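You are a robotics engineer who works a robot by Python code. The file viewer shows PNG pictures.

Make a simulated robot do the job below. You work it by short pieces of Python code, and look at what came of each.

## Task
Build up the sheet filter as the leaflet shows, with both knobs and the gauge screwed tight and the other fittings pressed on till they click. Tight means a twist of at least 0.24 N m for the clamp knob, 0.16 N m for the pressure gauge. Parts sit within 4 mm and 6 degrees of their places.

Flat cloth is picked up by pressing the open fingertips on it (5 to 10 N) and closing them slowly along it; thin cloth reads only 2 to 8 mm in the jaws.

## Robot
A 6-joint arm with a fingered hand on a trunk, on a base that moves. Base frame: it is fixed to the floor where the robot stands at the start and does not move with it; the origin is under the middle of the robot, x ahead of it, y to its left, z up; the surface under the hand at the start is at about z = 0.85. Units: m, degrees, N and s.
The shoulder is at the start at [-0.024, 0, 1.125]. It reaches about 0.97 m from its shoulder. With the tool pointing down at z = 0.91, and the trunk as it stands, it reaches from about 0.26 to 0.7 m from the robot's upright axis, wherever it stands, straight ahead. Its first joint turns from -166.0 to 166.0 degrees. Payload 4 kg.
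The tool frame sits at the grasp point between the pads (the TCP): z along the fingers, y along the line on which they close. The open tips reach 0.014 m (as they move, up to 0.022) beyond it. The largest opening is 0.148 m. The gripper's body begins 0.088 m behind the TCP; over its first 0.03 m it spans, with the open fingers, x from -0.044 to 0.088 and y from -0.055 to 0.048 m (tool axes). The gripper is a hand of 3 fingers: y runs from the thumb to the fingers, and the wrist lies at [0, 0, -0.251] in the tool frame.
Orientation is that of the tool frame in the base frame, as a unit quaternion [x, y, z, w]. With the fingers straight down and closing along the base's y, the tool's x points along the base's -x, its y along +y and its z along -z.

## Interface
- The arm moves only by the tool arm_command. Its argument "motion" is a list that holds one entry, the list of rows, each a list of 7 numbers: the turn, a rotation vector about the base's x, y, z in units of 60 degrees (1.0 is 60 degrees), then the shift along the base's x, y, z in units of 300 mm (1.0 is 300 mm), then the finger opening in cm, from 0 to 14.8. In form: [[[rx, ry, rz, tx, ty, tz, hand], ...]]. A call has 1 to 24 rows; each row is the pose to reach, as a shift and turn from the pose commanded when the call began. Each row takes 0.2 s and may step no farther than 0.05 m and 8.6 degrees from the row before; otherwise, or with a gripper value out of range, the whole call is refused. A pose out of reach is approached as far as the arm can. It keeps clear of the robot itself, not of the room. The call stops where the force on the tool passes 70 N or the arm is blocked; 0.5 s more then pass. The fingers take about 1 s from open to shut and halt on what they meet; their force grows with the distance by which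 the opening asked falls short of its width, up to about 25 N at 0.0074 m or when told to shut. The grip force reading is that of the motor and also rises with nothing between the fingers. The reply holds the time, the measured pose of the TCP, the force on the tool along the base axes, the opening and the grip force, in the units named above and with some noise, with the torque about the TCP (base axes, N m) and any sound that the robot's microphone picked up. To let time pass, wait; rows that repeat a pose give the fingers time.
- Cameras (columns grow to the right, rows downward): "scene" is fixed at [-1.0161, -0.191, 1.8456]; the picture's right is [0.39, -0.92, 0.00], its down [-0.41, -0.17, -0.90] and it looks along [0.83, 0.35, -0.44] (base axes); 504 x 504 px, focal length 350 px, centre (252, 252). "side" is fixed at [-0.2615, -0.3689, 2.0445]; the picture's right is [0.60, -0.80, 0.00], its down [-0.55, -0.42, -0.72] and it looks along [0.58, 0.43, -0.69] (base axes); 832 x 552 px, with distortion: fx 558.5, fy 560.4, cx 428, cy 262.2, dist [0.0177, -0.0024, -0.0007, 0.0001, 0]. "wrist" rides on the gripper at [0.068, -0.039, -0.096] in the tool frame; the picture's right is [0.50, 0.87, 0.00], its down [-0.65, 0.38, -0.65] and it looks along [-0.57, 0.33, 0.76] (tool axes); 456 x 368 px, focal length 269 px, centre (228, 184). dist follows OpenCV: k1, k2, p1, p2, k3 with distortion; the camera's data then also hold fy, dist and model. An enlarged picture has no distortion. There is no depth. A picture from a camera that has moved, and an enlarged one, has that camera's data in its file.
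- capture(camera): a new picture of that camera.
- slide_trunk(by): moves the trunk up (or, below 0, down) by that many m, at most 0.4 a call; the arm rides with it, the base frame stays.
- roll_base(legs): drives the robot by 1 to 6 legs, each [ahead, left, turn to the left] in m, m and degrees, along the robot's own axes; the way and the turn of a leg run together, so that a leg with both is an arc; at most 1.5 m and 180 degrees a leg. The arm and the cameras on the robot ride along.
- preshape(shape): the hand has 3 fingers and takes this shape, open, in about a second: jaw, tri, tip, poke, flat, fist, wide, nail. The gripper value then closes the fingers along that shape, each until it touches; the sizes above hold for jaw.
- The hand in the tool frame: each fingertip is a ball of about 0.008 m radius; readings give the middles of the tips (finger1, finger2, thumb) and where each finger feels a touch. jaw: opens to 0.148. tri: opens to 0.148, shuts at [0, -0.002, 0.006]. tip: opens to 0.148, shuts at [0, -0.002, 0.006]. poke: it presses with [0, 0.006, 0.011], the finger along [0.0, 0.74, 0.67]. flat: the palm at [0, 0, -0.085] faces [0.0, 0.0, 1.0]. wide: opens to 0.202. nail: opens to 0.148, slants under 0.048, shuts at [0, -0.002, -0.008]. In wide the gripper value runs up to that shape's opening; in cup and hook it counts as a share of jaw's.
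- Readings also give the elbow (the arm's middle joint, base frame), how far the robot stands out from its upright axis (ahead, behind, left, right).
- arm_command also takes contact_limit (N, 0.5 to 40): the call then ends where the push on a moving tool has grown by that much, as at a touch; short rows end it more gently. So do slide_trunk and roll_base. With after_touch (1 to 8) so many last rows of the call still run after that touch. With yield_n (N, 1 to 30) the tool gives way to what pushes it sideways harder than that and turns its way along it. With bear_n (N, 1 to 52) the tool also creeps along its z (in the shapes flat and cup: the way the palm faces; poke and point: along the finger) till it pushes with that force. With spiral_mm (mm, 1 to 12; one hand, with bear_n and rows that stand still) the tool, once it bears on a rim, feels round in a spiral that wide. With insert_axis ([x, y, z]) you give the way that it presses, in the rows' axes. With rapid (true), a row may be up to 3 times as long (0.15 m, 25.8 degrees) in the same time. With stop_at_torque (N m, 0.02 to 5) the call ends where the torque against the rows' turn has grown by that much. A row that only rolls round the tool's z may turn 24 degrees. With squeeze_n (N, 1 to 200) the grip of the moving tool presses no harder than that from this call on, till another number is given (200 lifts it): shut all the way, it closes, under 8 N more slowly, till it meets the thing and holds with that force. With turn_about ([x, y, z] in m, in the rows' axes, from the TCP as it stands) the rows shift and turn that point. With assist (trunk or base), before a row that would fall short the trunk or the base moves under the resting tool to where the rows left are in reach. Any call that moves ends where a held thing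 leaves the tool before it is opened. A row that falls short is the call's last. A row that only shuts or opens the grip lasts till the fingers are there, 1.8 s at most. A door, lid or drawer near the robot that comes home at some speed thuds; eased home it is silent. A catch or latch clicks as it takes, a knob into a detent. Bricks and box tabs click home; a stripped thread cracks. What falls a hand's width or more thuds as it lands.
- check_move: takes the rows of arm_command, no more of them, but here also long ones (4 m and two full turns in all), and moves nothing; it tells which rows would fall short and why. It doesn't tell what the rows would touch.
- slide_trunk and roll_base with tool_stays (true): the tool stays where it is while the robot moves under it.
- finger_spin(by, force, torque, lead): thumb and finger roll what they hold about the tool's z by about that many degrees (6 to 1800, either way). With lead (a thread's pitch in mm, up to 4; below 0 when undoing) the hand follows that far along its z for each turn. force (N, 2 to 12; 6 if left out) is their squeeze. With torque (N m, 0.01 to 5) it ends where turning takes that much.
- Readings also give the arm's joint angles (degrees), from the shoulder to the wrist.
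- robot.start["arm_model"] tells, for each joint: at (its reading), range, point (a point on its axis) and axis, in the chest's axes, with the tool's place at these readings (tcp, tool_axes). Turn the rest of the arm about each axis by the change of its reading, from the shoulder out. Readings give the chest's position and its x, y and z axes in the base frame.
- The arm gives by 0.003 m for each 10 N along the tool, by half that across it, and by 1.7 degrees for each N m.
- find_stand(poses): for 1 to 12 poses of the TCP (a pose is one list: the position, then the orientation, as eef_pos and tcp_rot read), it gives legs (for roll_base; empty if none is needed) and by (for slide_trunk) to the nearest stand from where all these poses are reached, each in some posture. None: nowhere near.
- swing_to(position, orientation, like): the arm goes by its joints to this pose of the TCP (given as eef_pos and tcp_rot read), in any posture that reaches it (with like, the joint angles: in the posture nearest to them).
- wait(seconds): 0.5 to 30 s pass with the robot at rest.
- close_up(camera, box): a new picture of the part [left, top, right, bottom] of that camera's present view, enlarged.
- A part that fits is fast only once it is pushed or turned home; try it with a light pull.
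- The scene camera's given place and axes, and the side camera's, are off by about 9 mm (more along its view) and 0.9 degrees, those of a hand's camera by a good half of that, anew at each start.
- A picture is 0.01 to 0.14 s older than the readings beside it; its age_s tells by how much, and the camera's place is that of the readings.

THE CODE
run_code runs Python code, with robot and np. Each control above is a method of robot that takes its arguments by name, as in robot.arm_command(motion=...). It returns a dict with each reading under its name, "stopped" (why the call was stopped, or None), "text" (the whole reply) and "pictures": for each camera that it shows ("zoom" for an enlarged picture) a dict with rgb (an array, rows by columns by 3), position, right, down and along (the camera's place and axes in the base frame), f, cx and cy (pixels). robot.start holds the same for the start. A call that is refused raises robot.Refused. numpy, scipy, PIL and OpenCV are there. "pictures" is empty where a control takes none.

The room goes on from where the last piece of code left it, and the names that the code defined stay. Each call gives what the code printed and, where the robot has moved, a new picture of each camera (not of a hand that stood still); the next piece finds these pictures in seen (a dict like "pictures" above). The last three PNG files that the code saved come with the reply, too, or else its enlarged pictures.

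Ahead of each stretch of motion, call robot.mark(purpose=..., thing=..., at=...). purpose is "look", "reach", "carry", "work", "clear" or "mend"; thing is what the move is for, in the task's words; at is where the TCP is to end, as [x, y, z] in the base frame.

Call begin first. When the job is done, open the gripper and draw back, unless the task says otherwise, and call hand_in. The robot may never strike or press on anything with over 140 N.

Request:
begin()

```text
The code runs in /workdir/runs/start0.
t: 0.0
eef_pos: [0.423, -0.1412, 1.1522]
tcp_rot: [-0.001, 1.0, 0.0, 0.0]
wrist_force: [-0.4, 0.7, 0.5]
torque: [0.01, 0.03, 0.0]
finger_gap: 0.148
gripper_force: 0.1
shape: jaw
fingertips: [[0.0713, 0.0403, 0.0062], [-0.0711, 0.0408, 0.0062], [0.0004, -0.0819, 0.0056]]
joint angles: [19.2, 7.0, 0.0, 94.4, 2.6, 71.4, -109.9]
elbow: [0.1023, -0.0266, 1.4813]
trunk travel left (down, up): [-0.275, 0.042]
robot x, y, heading: [-0.0011, 0.0022, 0.2]
stands out: [0.505, 0.278, 0.36, 0.26]
chest position: [-0.0543, 0.001, 1.1295]
chest axes: [[0.9912, 0.0, -0.1322], [0.0, 1.0, 0.0], [0.1322, 0.0, 0.9912]]
at 0 s; pictures: scene, wrist, side
```

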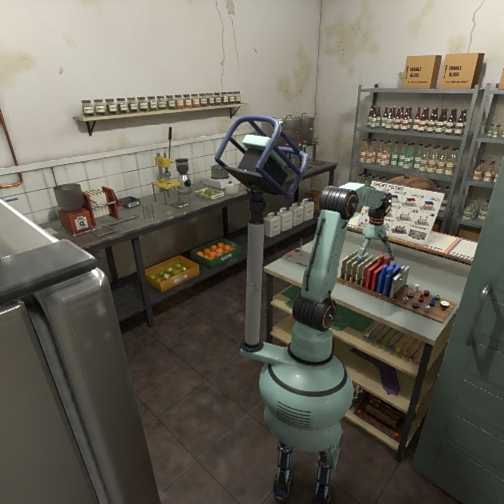

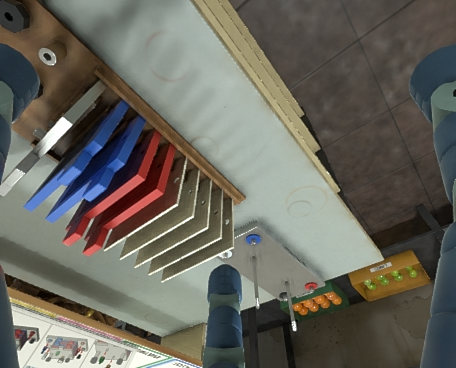

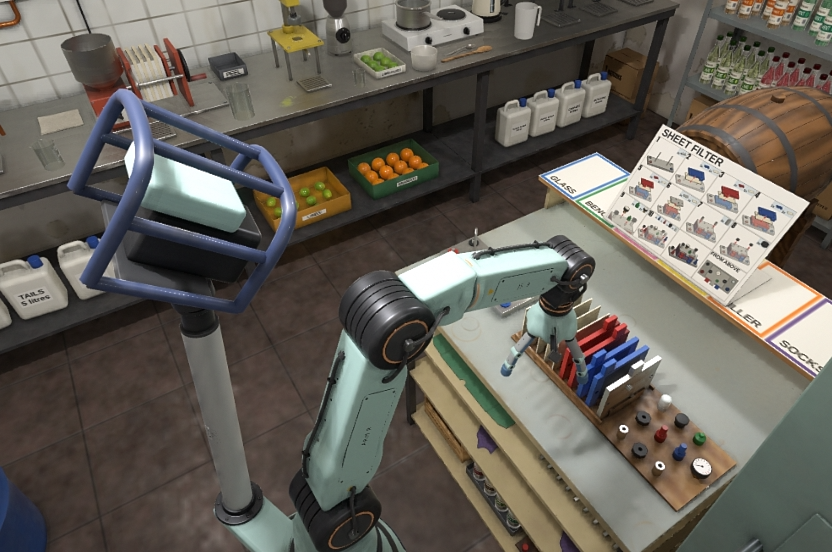

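```python
from PIL import Image
import cv2, json
def save(p,name,scale=1):
    im=Image.fromarray(p['rgb'] if isinstance(p,dict) else p)
    if scale!=1: im=im.resize((int(im.width*scale),int(im.height*scale)),Image.LANCZOS)
    im.save(name)
print(robot.start.keys())
print(robot.start['arm_model'])
r=robot.close_up(camera='side',box=[600,115,820,315]); print(r['text']); z1=r['pictures']['zoom']; print({k:(v if k!='rgb' else v.shape) for k,v in z1.items()})
save(z1,'a.png')
r=robot.close_up(camera='side',box=[590,370,750,520]); save(r['pictures']['zoom'],'b.png')
r=robot.close_up(camera='scene',box=[360,170,460,270]); save(r['pictures']['zoom'],'c.png')
```

```text
dict_keys(['stopped', 'text', 't', 'eef_pos', 'tcp_rot', 'wrist_force', 'torque', 'finger_gap', 'gripper_force', 'shape', 'fingertips', 'joint angles', 'elbow', 'trunk travel left (down, up)', 'robot x, y, heading', 'stands out', 'chest position', 'chest axes', 'pictures', 'arm_model'])
{'at': [19.23, 7.02, 0.0, 94.43, 2.64, 71.36, -109.92], 'range': [[-164.0, 164.0], [-84.0, 118.0], [0.0, 0.0], [2.0, 147.0], [-164.0, 164.0], [-115.0, 115.0], [-172.0, 172.0]], 'point': [[0.03, 0.0, -0.1675], [0.03, 0.0, 0.0], [0.043, -0.0045, 0.1115], [0.1088, -0.0275, 0.367], [0.2183, -0.0657, 0.3823], [0.4358, -0.1415, 0.3356], [0.4451, -0.1415, 0.2663]], 'axis': [[0.0, 0.0, -1.0], [0.3293, 0.9442, 0.0], [0.0, 0.0, 0.0], [0.3293, 0.9442, 0.0], [0.9255, -0.3227, -0.1984], [0.3376, 0.9402, 0.0452], [0.1328, 0.0, -0.9911]], 'slides': [False, False, False, False, False, False, False], 'tcp': [0.4691, -0.1415, 0.0872], 'tool_axes': [[-0.9911, -0.0001, -0.1328], [-0.0001, 1.0, 0.0], [0.1328, 0.0, -0.9911]]}
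2.77 times; it has an f, cx and cy of its own
{'position': array([-0.2615, -0.3689,  2.0445]), 'right': array([ 0.6006, -0.7995,  0.    ]), 'down': array([-0.5531, -0.4155, -0.7222]), 'along': array([ 0.5774,  0.4337, -0.6917]), 'f': 1546.6, 'cx': -359.9, 'cy': 404.8, 'age_s': 0.135, 'rgb': (550, 832, 3)}
at 0 s; pictures: a.png, b.png, c.png
```

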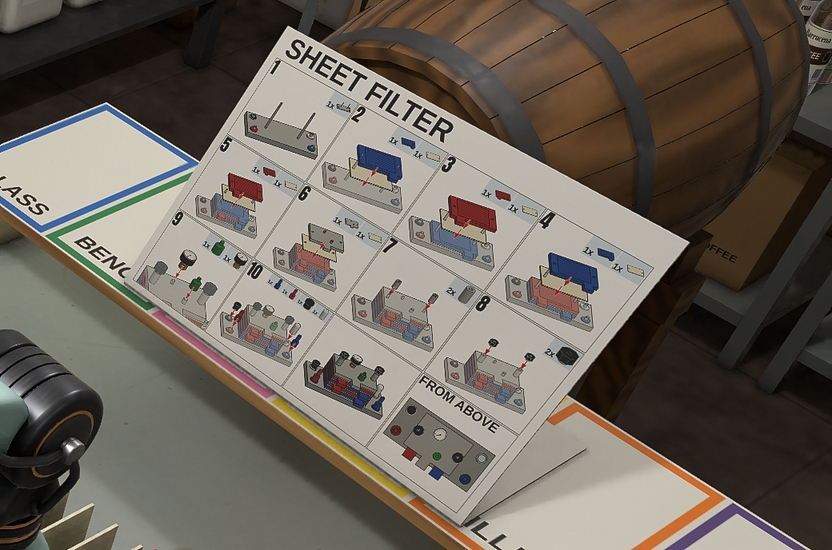

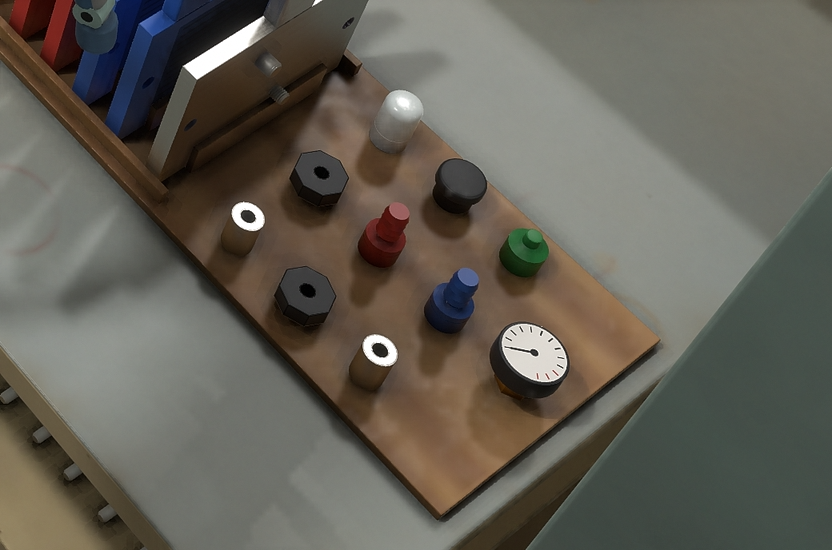

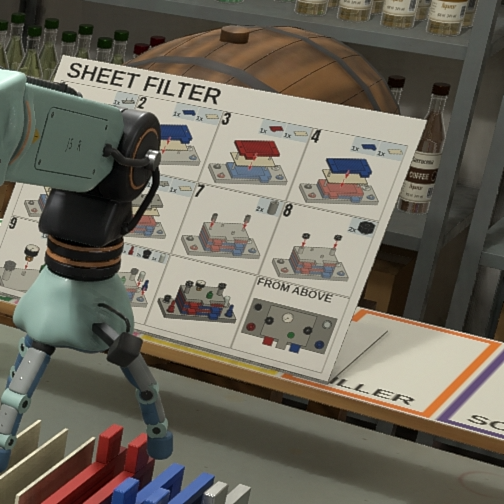

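```python
def zoom(cam,box,name=None,scale=1):
    r=robot.close_up(camera=cam,box=box); p=r['pictures']['zoom']
    if name: save(p,name,scale)
    return p
p=zoom('side',[625,135,745,215],'a.png',1.6)
p=zoom('side',[695,165,815,245],'b.png',1.6)
p=zoom('side',[605,195,725,275],'c.png',1.6)
```

```text
at 0 s; pictures: a.png, b.png, c.png
```

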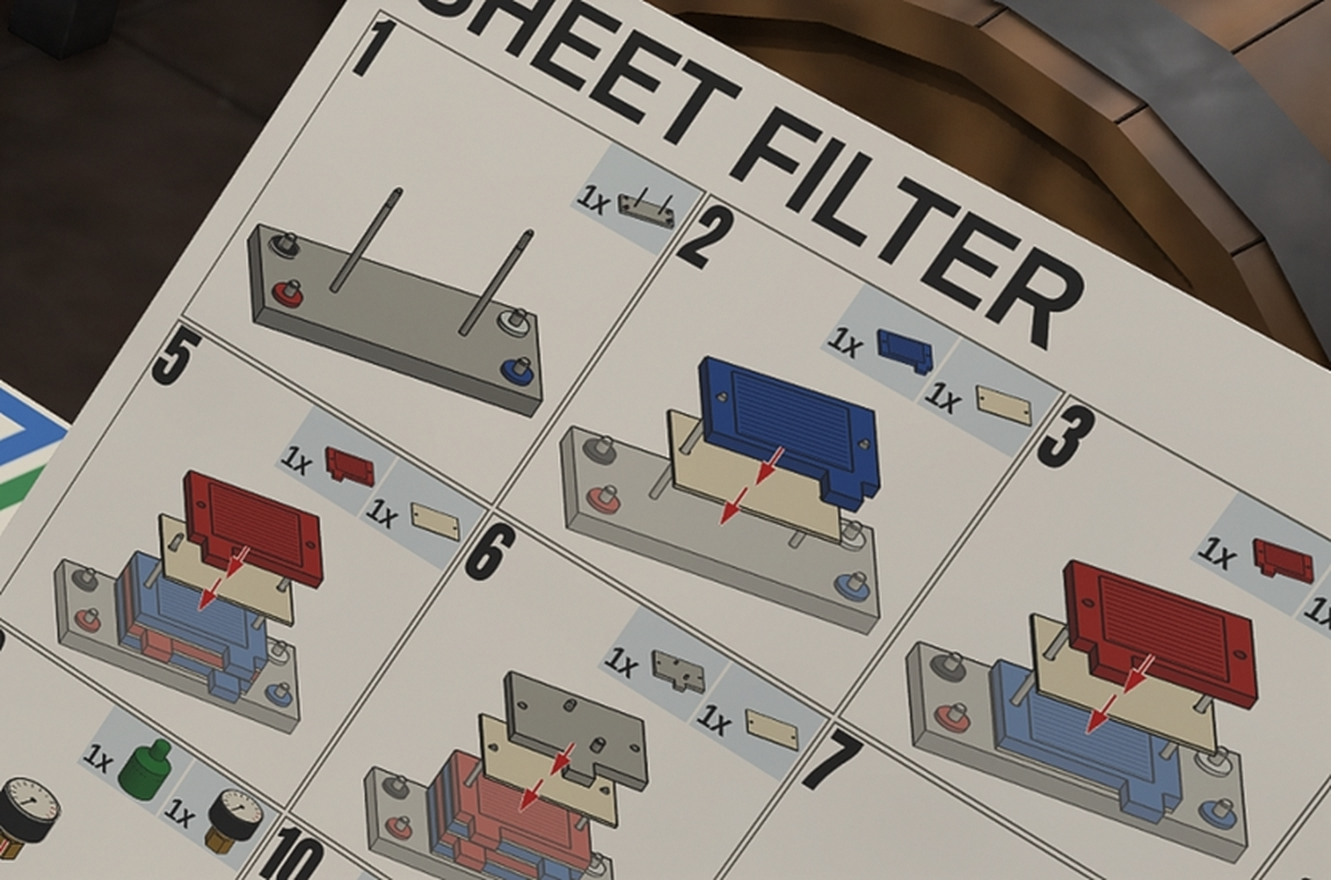

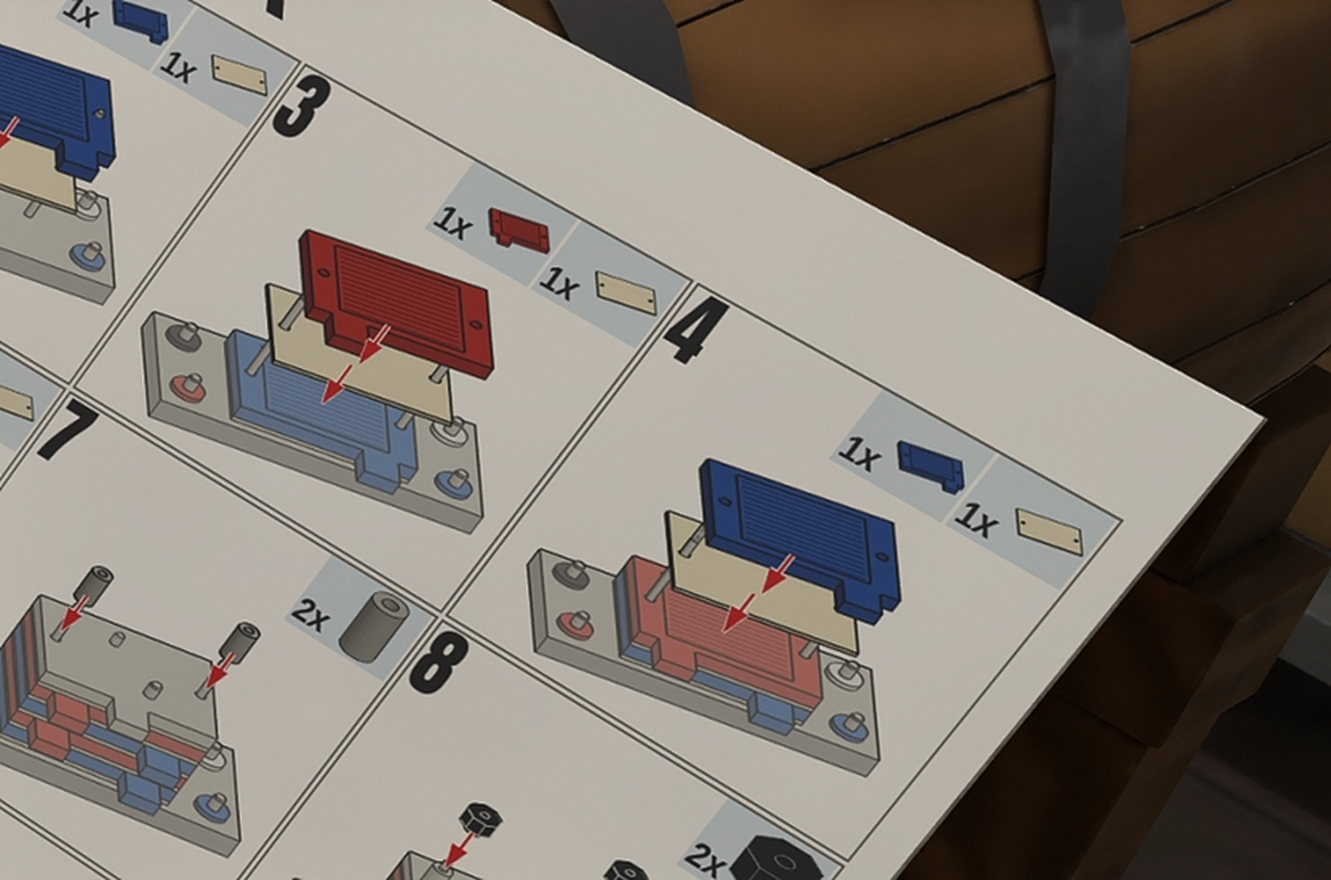

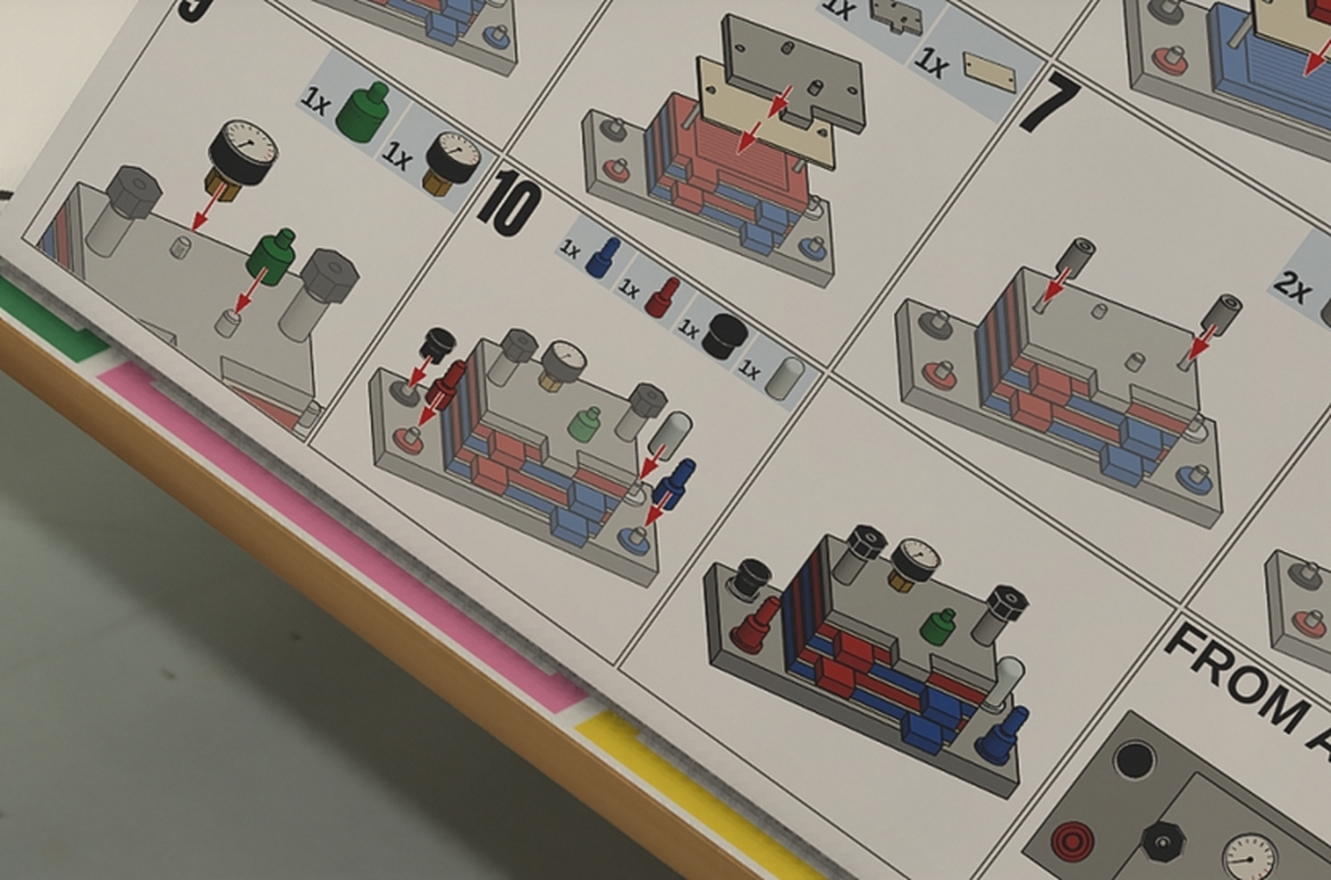

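```python
p=zoom('side',[655,225,775,305],'a.png',1.6)
p=zoom('side',[510,290,690,430],'b.png',1.5)
p=zoom('wrist',[200,190,350,340],'c.png',2)
```

```text
at 0 s; pictures: a.png, b.png, c.png
```

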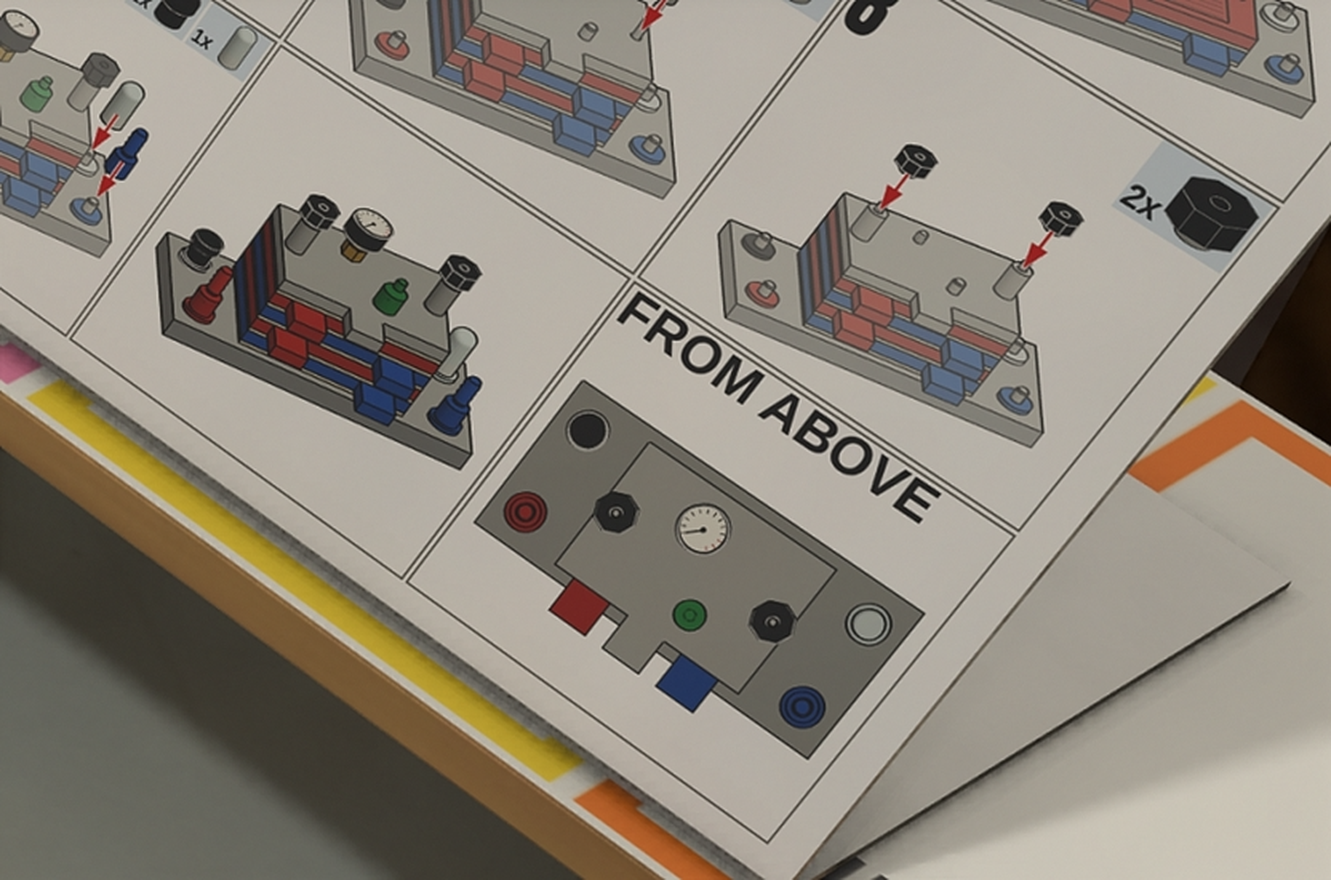

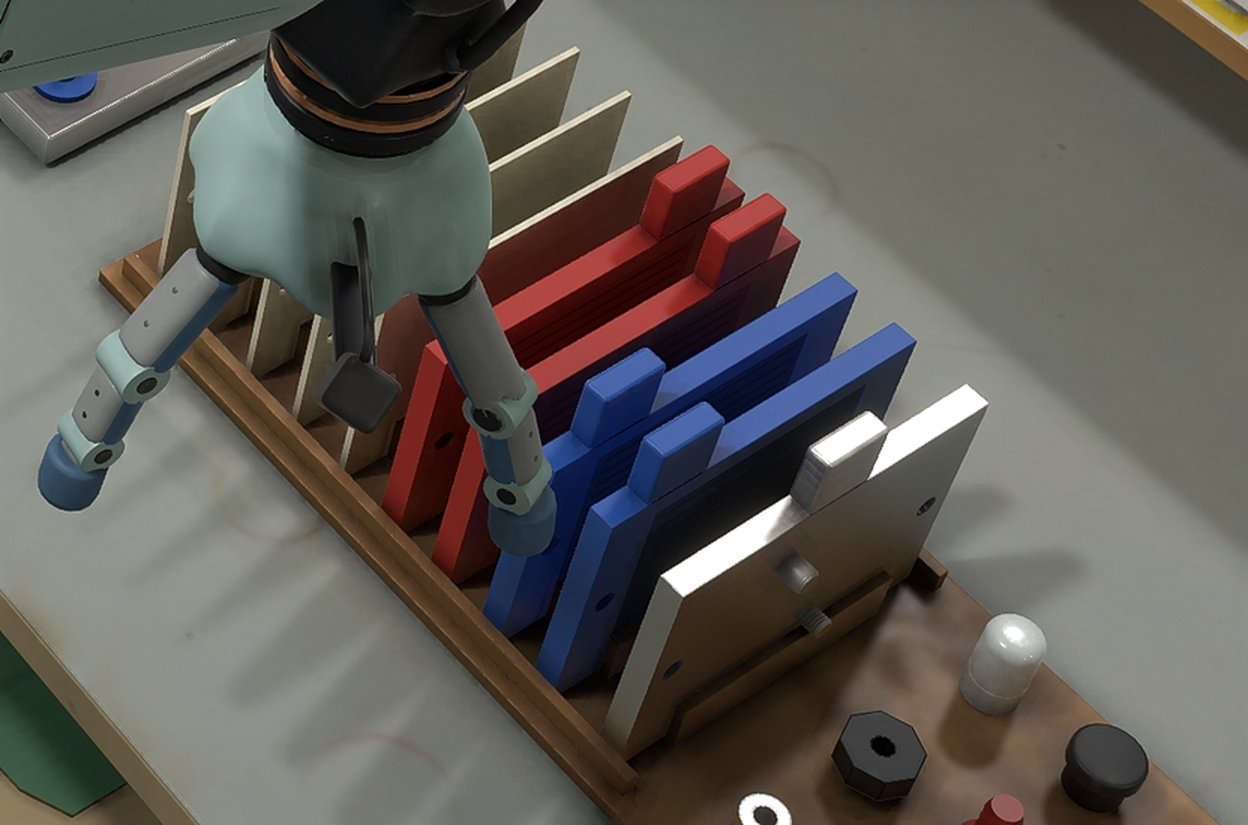

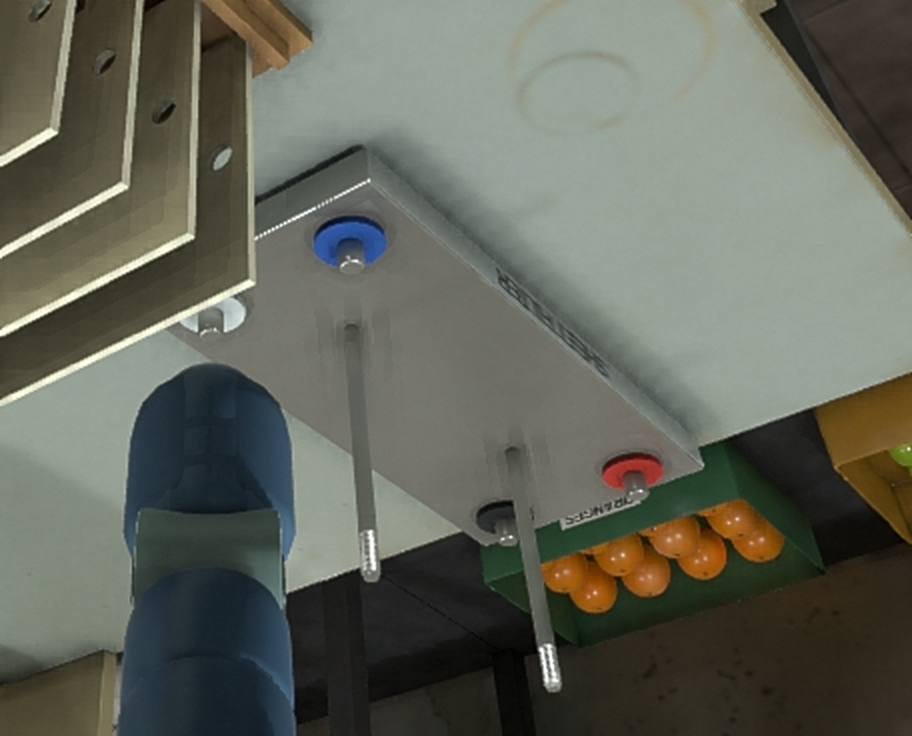

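```python
from scipy.spatial.transform import Rotation as Rot
from scipy.optimize import least_squares
np.set_printoptions(precision=4,suppress=True,linewidth=160)
def ray(p,u,v):
    d=p['right']*(u-p['cx'])/p['f']+p['down']*(v-p['cy'])/p.get('fy',p['f'])+p['along']
    return np.array(p['position']),d/np.linalg.norm(d)
def onz(p,u,v,z):
    o,d=ray(p,u,v); return o+d*(z-o[2])/d[2]
def proj(p,X):
    X=np.atleast_2d(X)-p['position']
    w=X@p['along']
    return np.stack([p['cx']+p['f']*(X@p['right'])/w,p['cy']+p.get('fy',p['f'])*(X@p['down'])/w],1)
def tri(obs):
    A=np.zeros((3,3));b=np.zeros(3)
    for p,u,v in obs:
        o,d=ray(p,u,v);M=np.eye(3)-np.outer(d,d);A+=M;b+=M@o
    X=np.linalg.solve(A,b)
    return X,[float(np.linalg.norm(np.cross(X-ray(p,u,v)[0],ray(p,u,v)[1]))) for p,u,v in obs]
Z={}
Z['sc_base']=zoom('scene',[255,215,339,299],'a.png',2)
Z['sc_rack']=zoom('scene',[332,228,416,312],'b.png',2)
Z['si_base']=zoom('side',[420,215,559,330],'c.png',1.5)
for k in Z: print(k,{a:(v if a!='rgb' else v.shape) for a,v in Z[k].items()})
print({a:(v if a!='rgb' else v.shape) for a,v in robot.start['pictures']['wrist'].items()})
```

```text
sc_base {'position': array([-1.0161, -0.191 ,  1.8456]), 'right': array([ 0.39  , -0.9208,  0.    ]), 'down': array([-0.4088, -0.1731, -0.8961]), 'along': array([ 0.8251,  0.3495, -0.4439]), 'f': 2102.2, 'cx': -18.0, 'cy': 222.0, 'age_s': 0.137, 'rgb': (504, 504, 3)}
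sc_rack {'position': array([-1.0161, -0.191 ,  1.8456]), 'right': array([ 0.39  , -0.9208,  0.    ]), 'down': array([-0.4088, -0.1731, -0.8961]), 'along': array([ 0.8251,  0.3495, -0.4439]), 'f': 2102.2, 'cx': -480.0, 'cy': 144.0, 'age_s': 0.137, 'rgb': (504, 504, 3)}
si_base {'position': array([-0.2615, -0.3689,  2.0445]), 'right': array([ 0.6006, -0.7995,  0.    ]), 'down': array([-0.5531, -0.4155, -0.7222]), 'along': array([ 0.5774,  0.4337, -0.6917]), 'f': 2683.9, 'cx': 120.7, 'cy': 225.7, 'age_s': 0.135, 'rgb': (550, 832, 3)}
{'position': array([ 0.3546, -0.1814,  1.2507]), 'right': array([-0.4994,  0.8664, -0.    ]), 'down': array([0.6556, 0.3779, 0.6538]), 'along': array([ 0.5664,  0.3265, -0.7566]), 'f': 269.0, 'cx': 228.0, 'cy': 184.0, 'age_s': 0.121, 'rgb': (368, 456, 3)}
at 0 s; pictures: a.png, b.png, c.png
```

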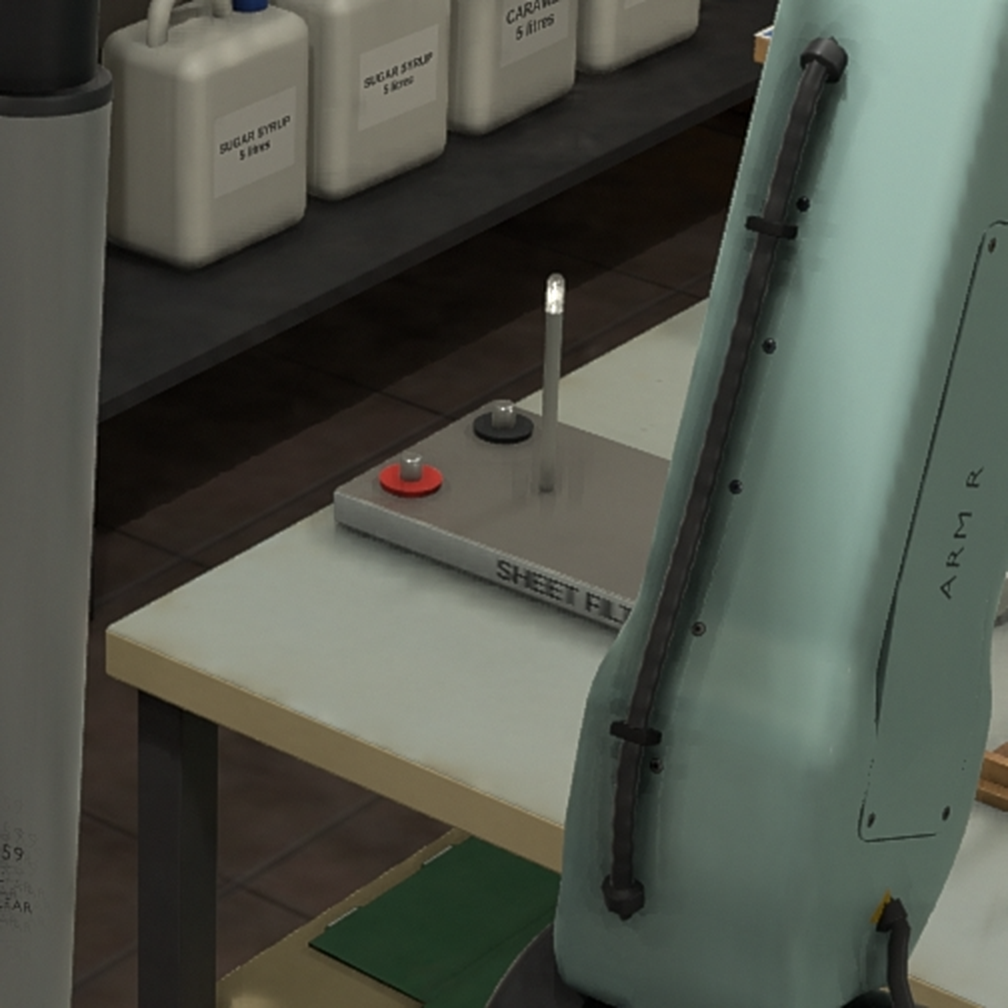

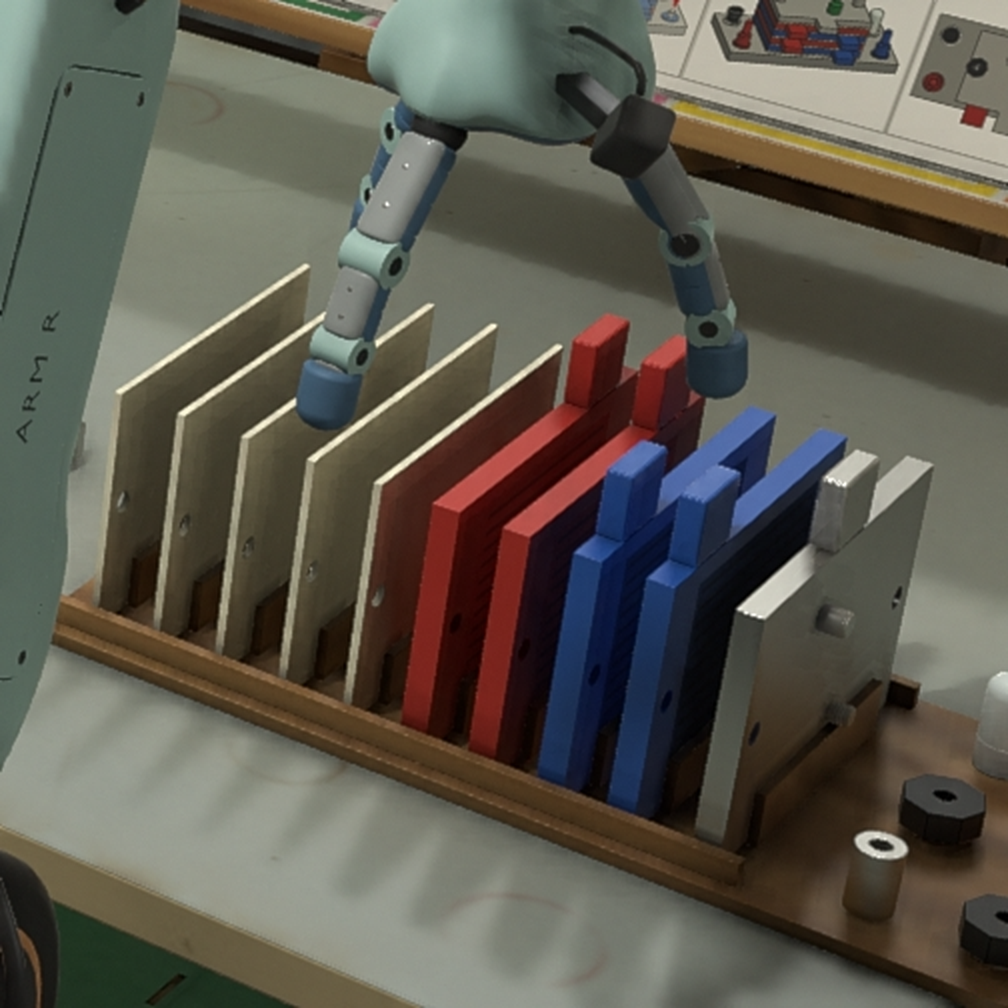

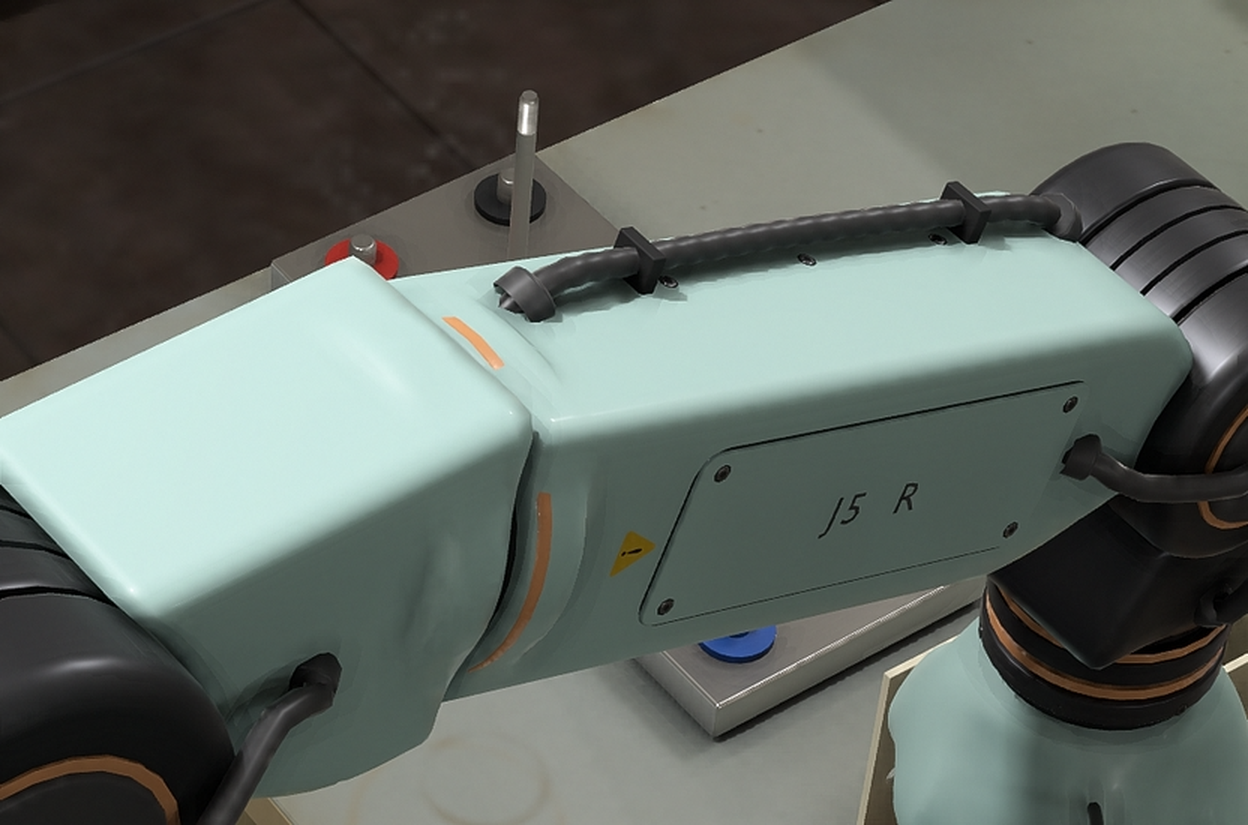

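```python
def state(r): return dict(pos=np.array(r['eef_pos']),R=Rot.from_quat(r['tcp_rot']).as_matrix())
def zoom(cam,box,name=None,scale=1):
    r=robot.close_up(camera=cam,box=box); p=r['pictures']['zoom']; p['cam']=cam
    p['st']=state(r) if 'eef_pos' in r else state(last)
    if name: save(p,name,scale)
    return p
last=robot.start
r=robot.close_up(camera='wrist',box=[200,190,350,340]); print(r.keys())
for k in Z: Z[k]['cam']='scene' if k.startswith('sc') else 'side'
Z['w0_base']=zoom('wrist',[200,190,350,340])
Z['w0_sheets']=zoom('wrist',[90,140,270,285],'a.png',2.5)
Z['w0_plates']=zoom('wrist',[0,80,210,260],'b.png',2.5)
Z['si_rack']=zoom('side',[510,290,690,430])
Z['si_fit']=zoom('side',[590,370,750,520])
Z['sc_fit']=zoom('scene',[385,258,469,342],'c.png',2)
for k in Z: print(k,Z[k]['f'],Z[k]['cx'],Z[k]['cy'],Z[k]['position'])
```

```text
dict_keys(['stopped', 'text', '2.45 times; it has an f, cx and cy of its own', 'pictures'])
sc_base 2102.2 -18.0 222.0 [-1.0161 -0.191   1.8456]
sc_rack 2102.2 -480.0 144.0 [-1.0161 -0.191   1.8456]
si_base 2683.9 120.7 225.7 [-0.2615 -0.3689  2.0445]
w0_base 660.0 112.7 -14.7 [ 0.3546 -0.1814  1.2507]
w0_sheets 681.5 349.6 111.8 [ 0.3546 -0.1814  1.2507]
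w0_plates 550.0 466.1 212.6 [ 0.3546 -0.1814  1.2507]
si_rack 2206.8 -261.5 -109.6 [-0.2615 -0.3689  2.0445]
si_fit 2063.4 -473.3 -395.2 [-0.2615 -0.3689  2.0445]
sc_fit 2102.2 -798.0 -36.0 [-1.0161 -0.191   1.8456]
at 0 s; pictures: a.png, b.png, c.png
```

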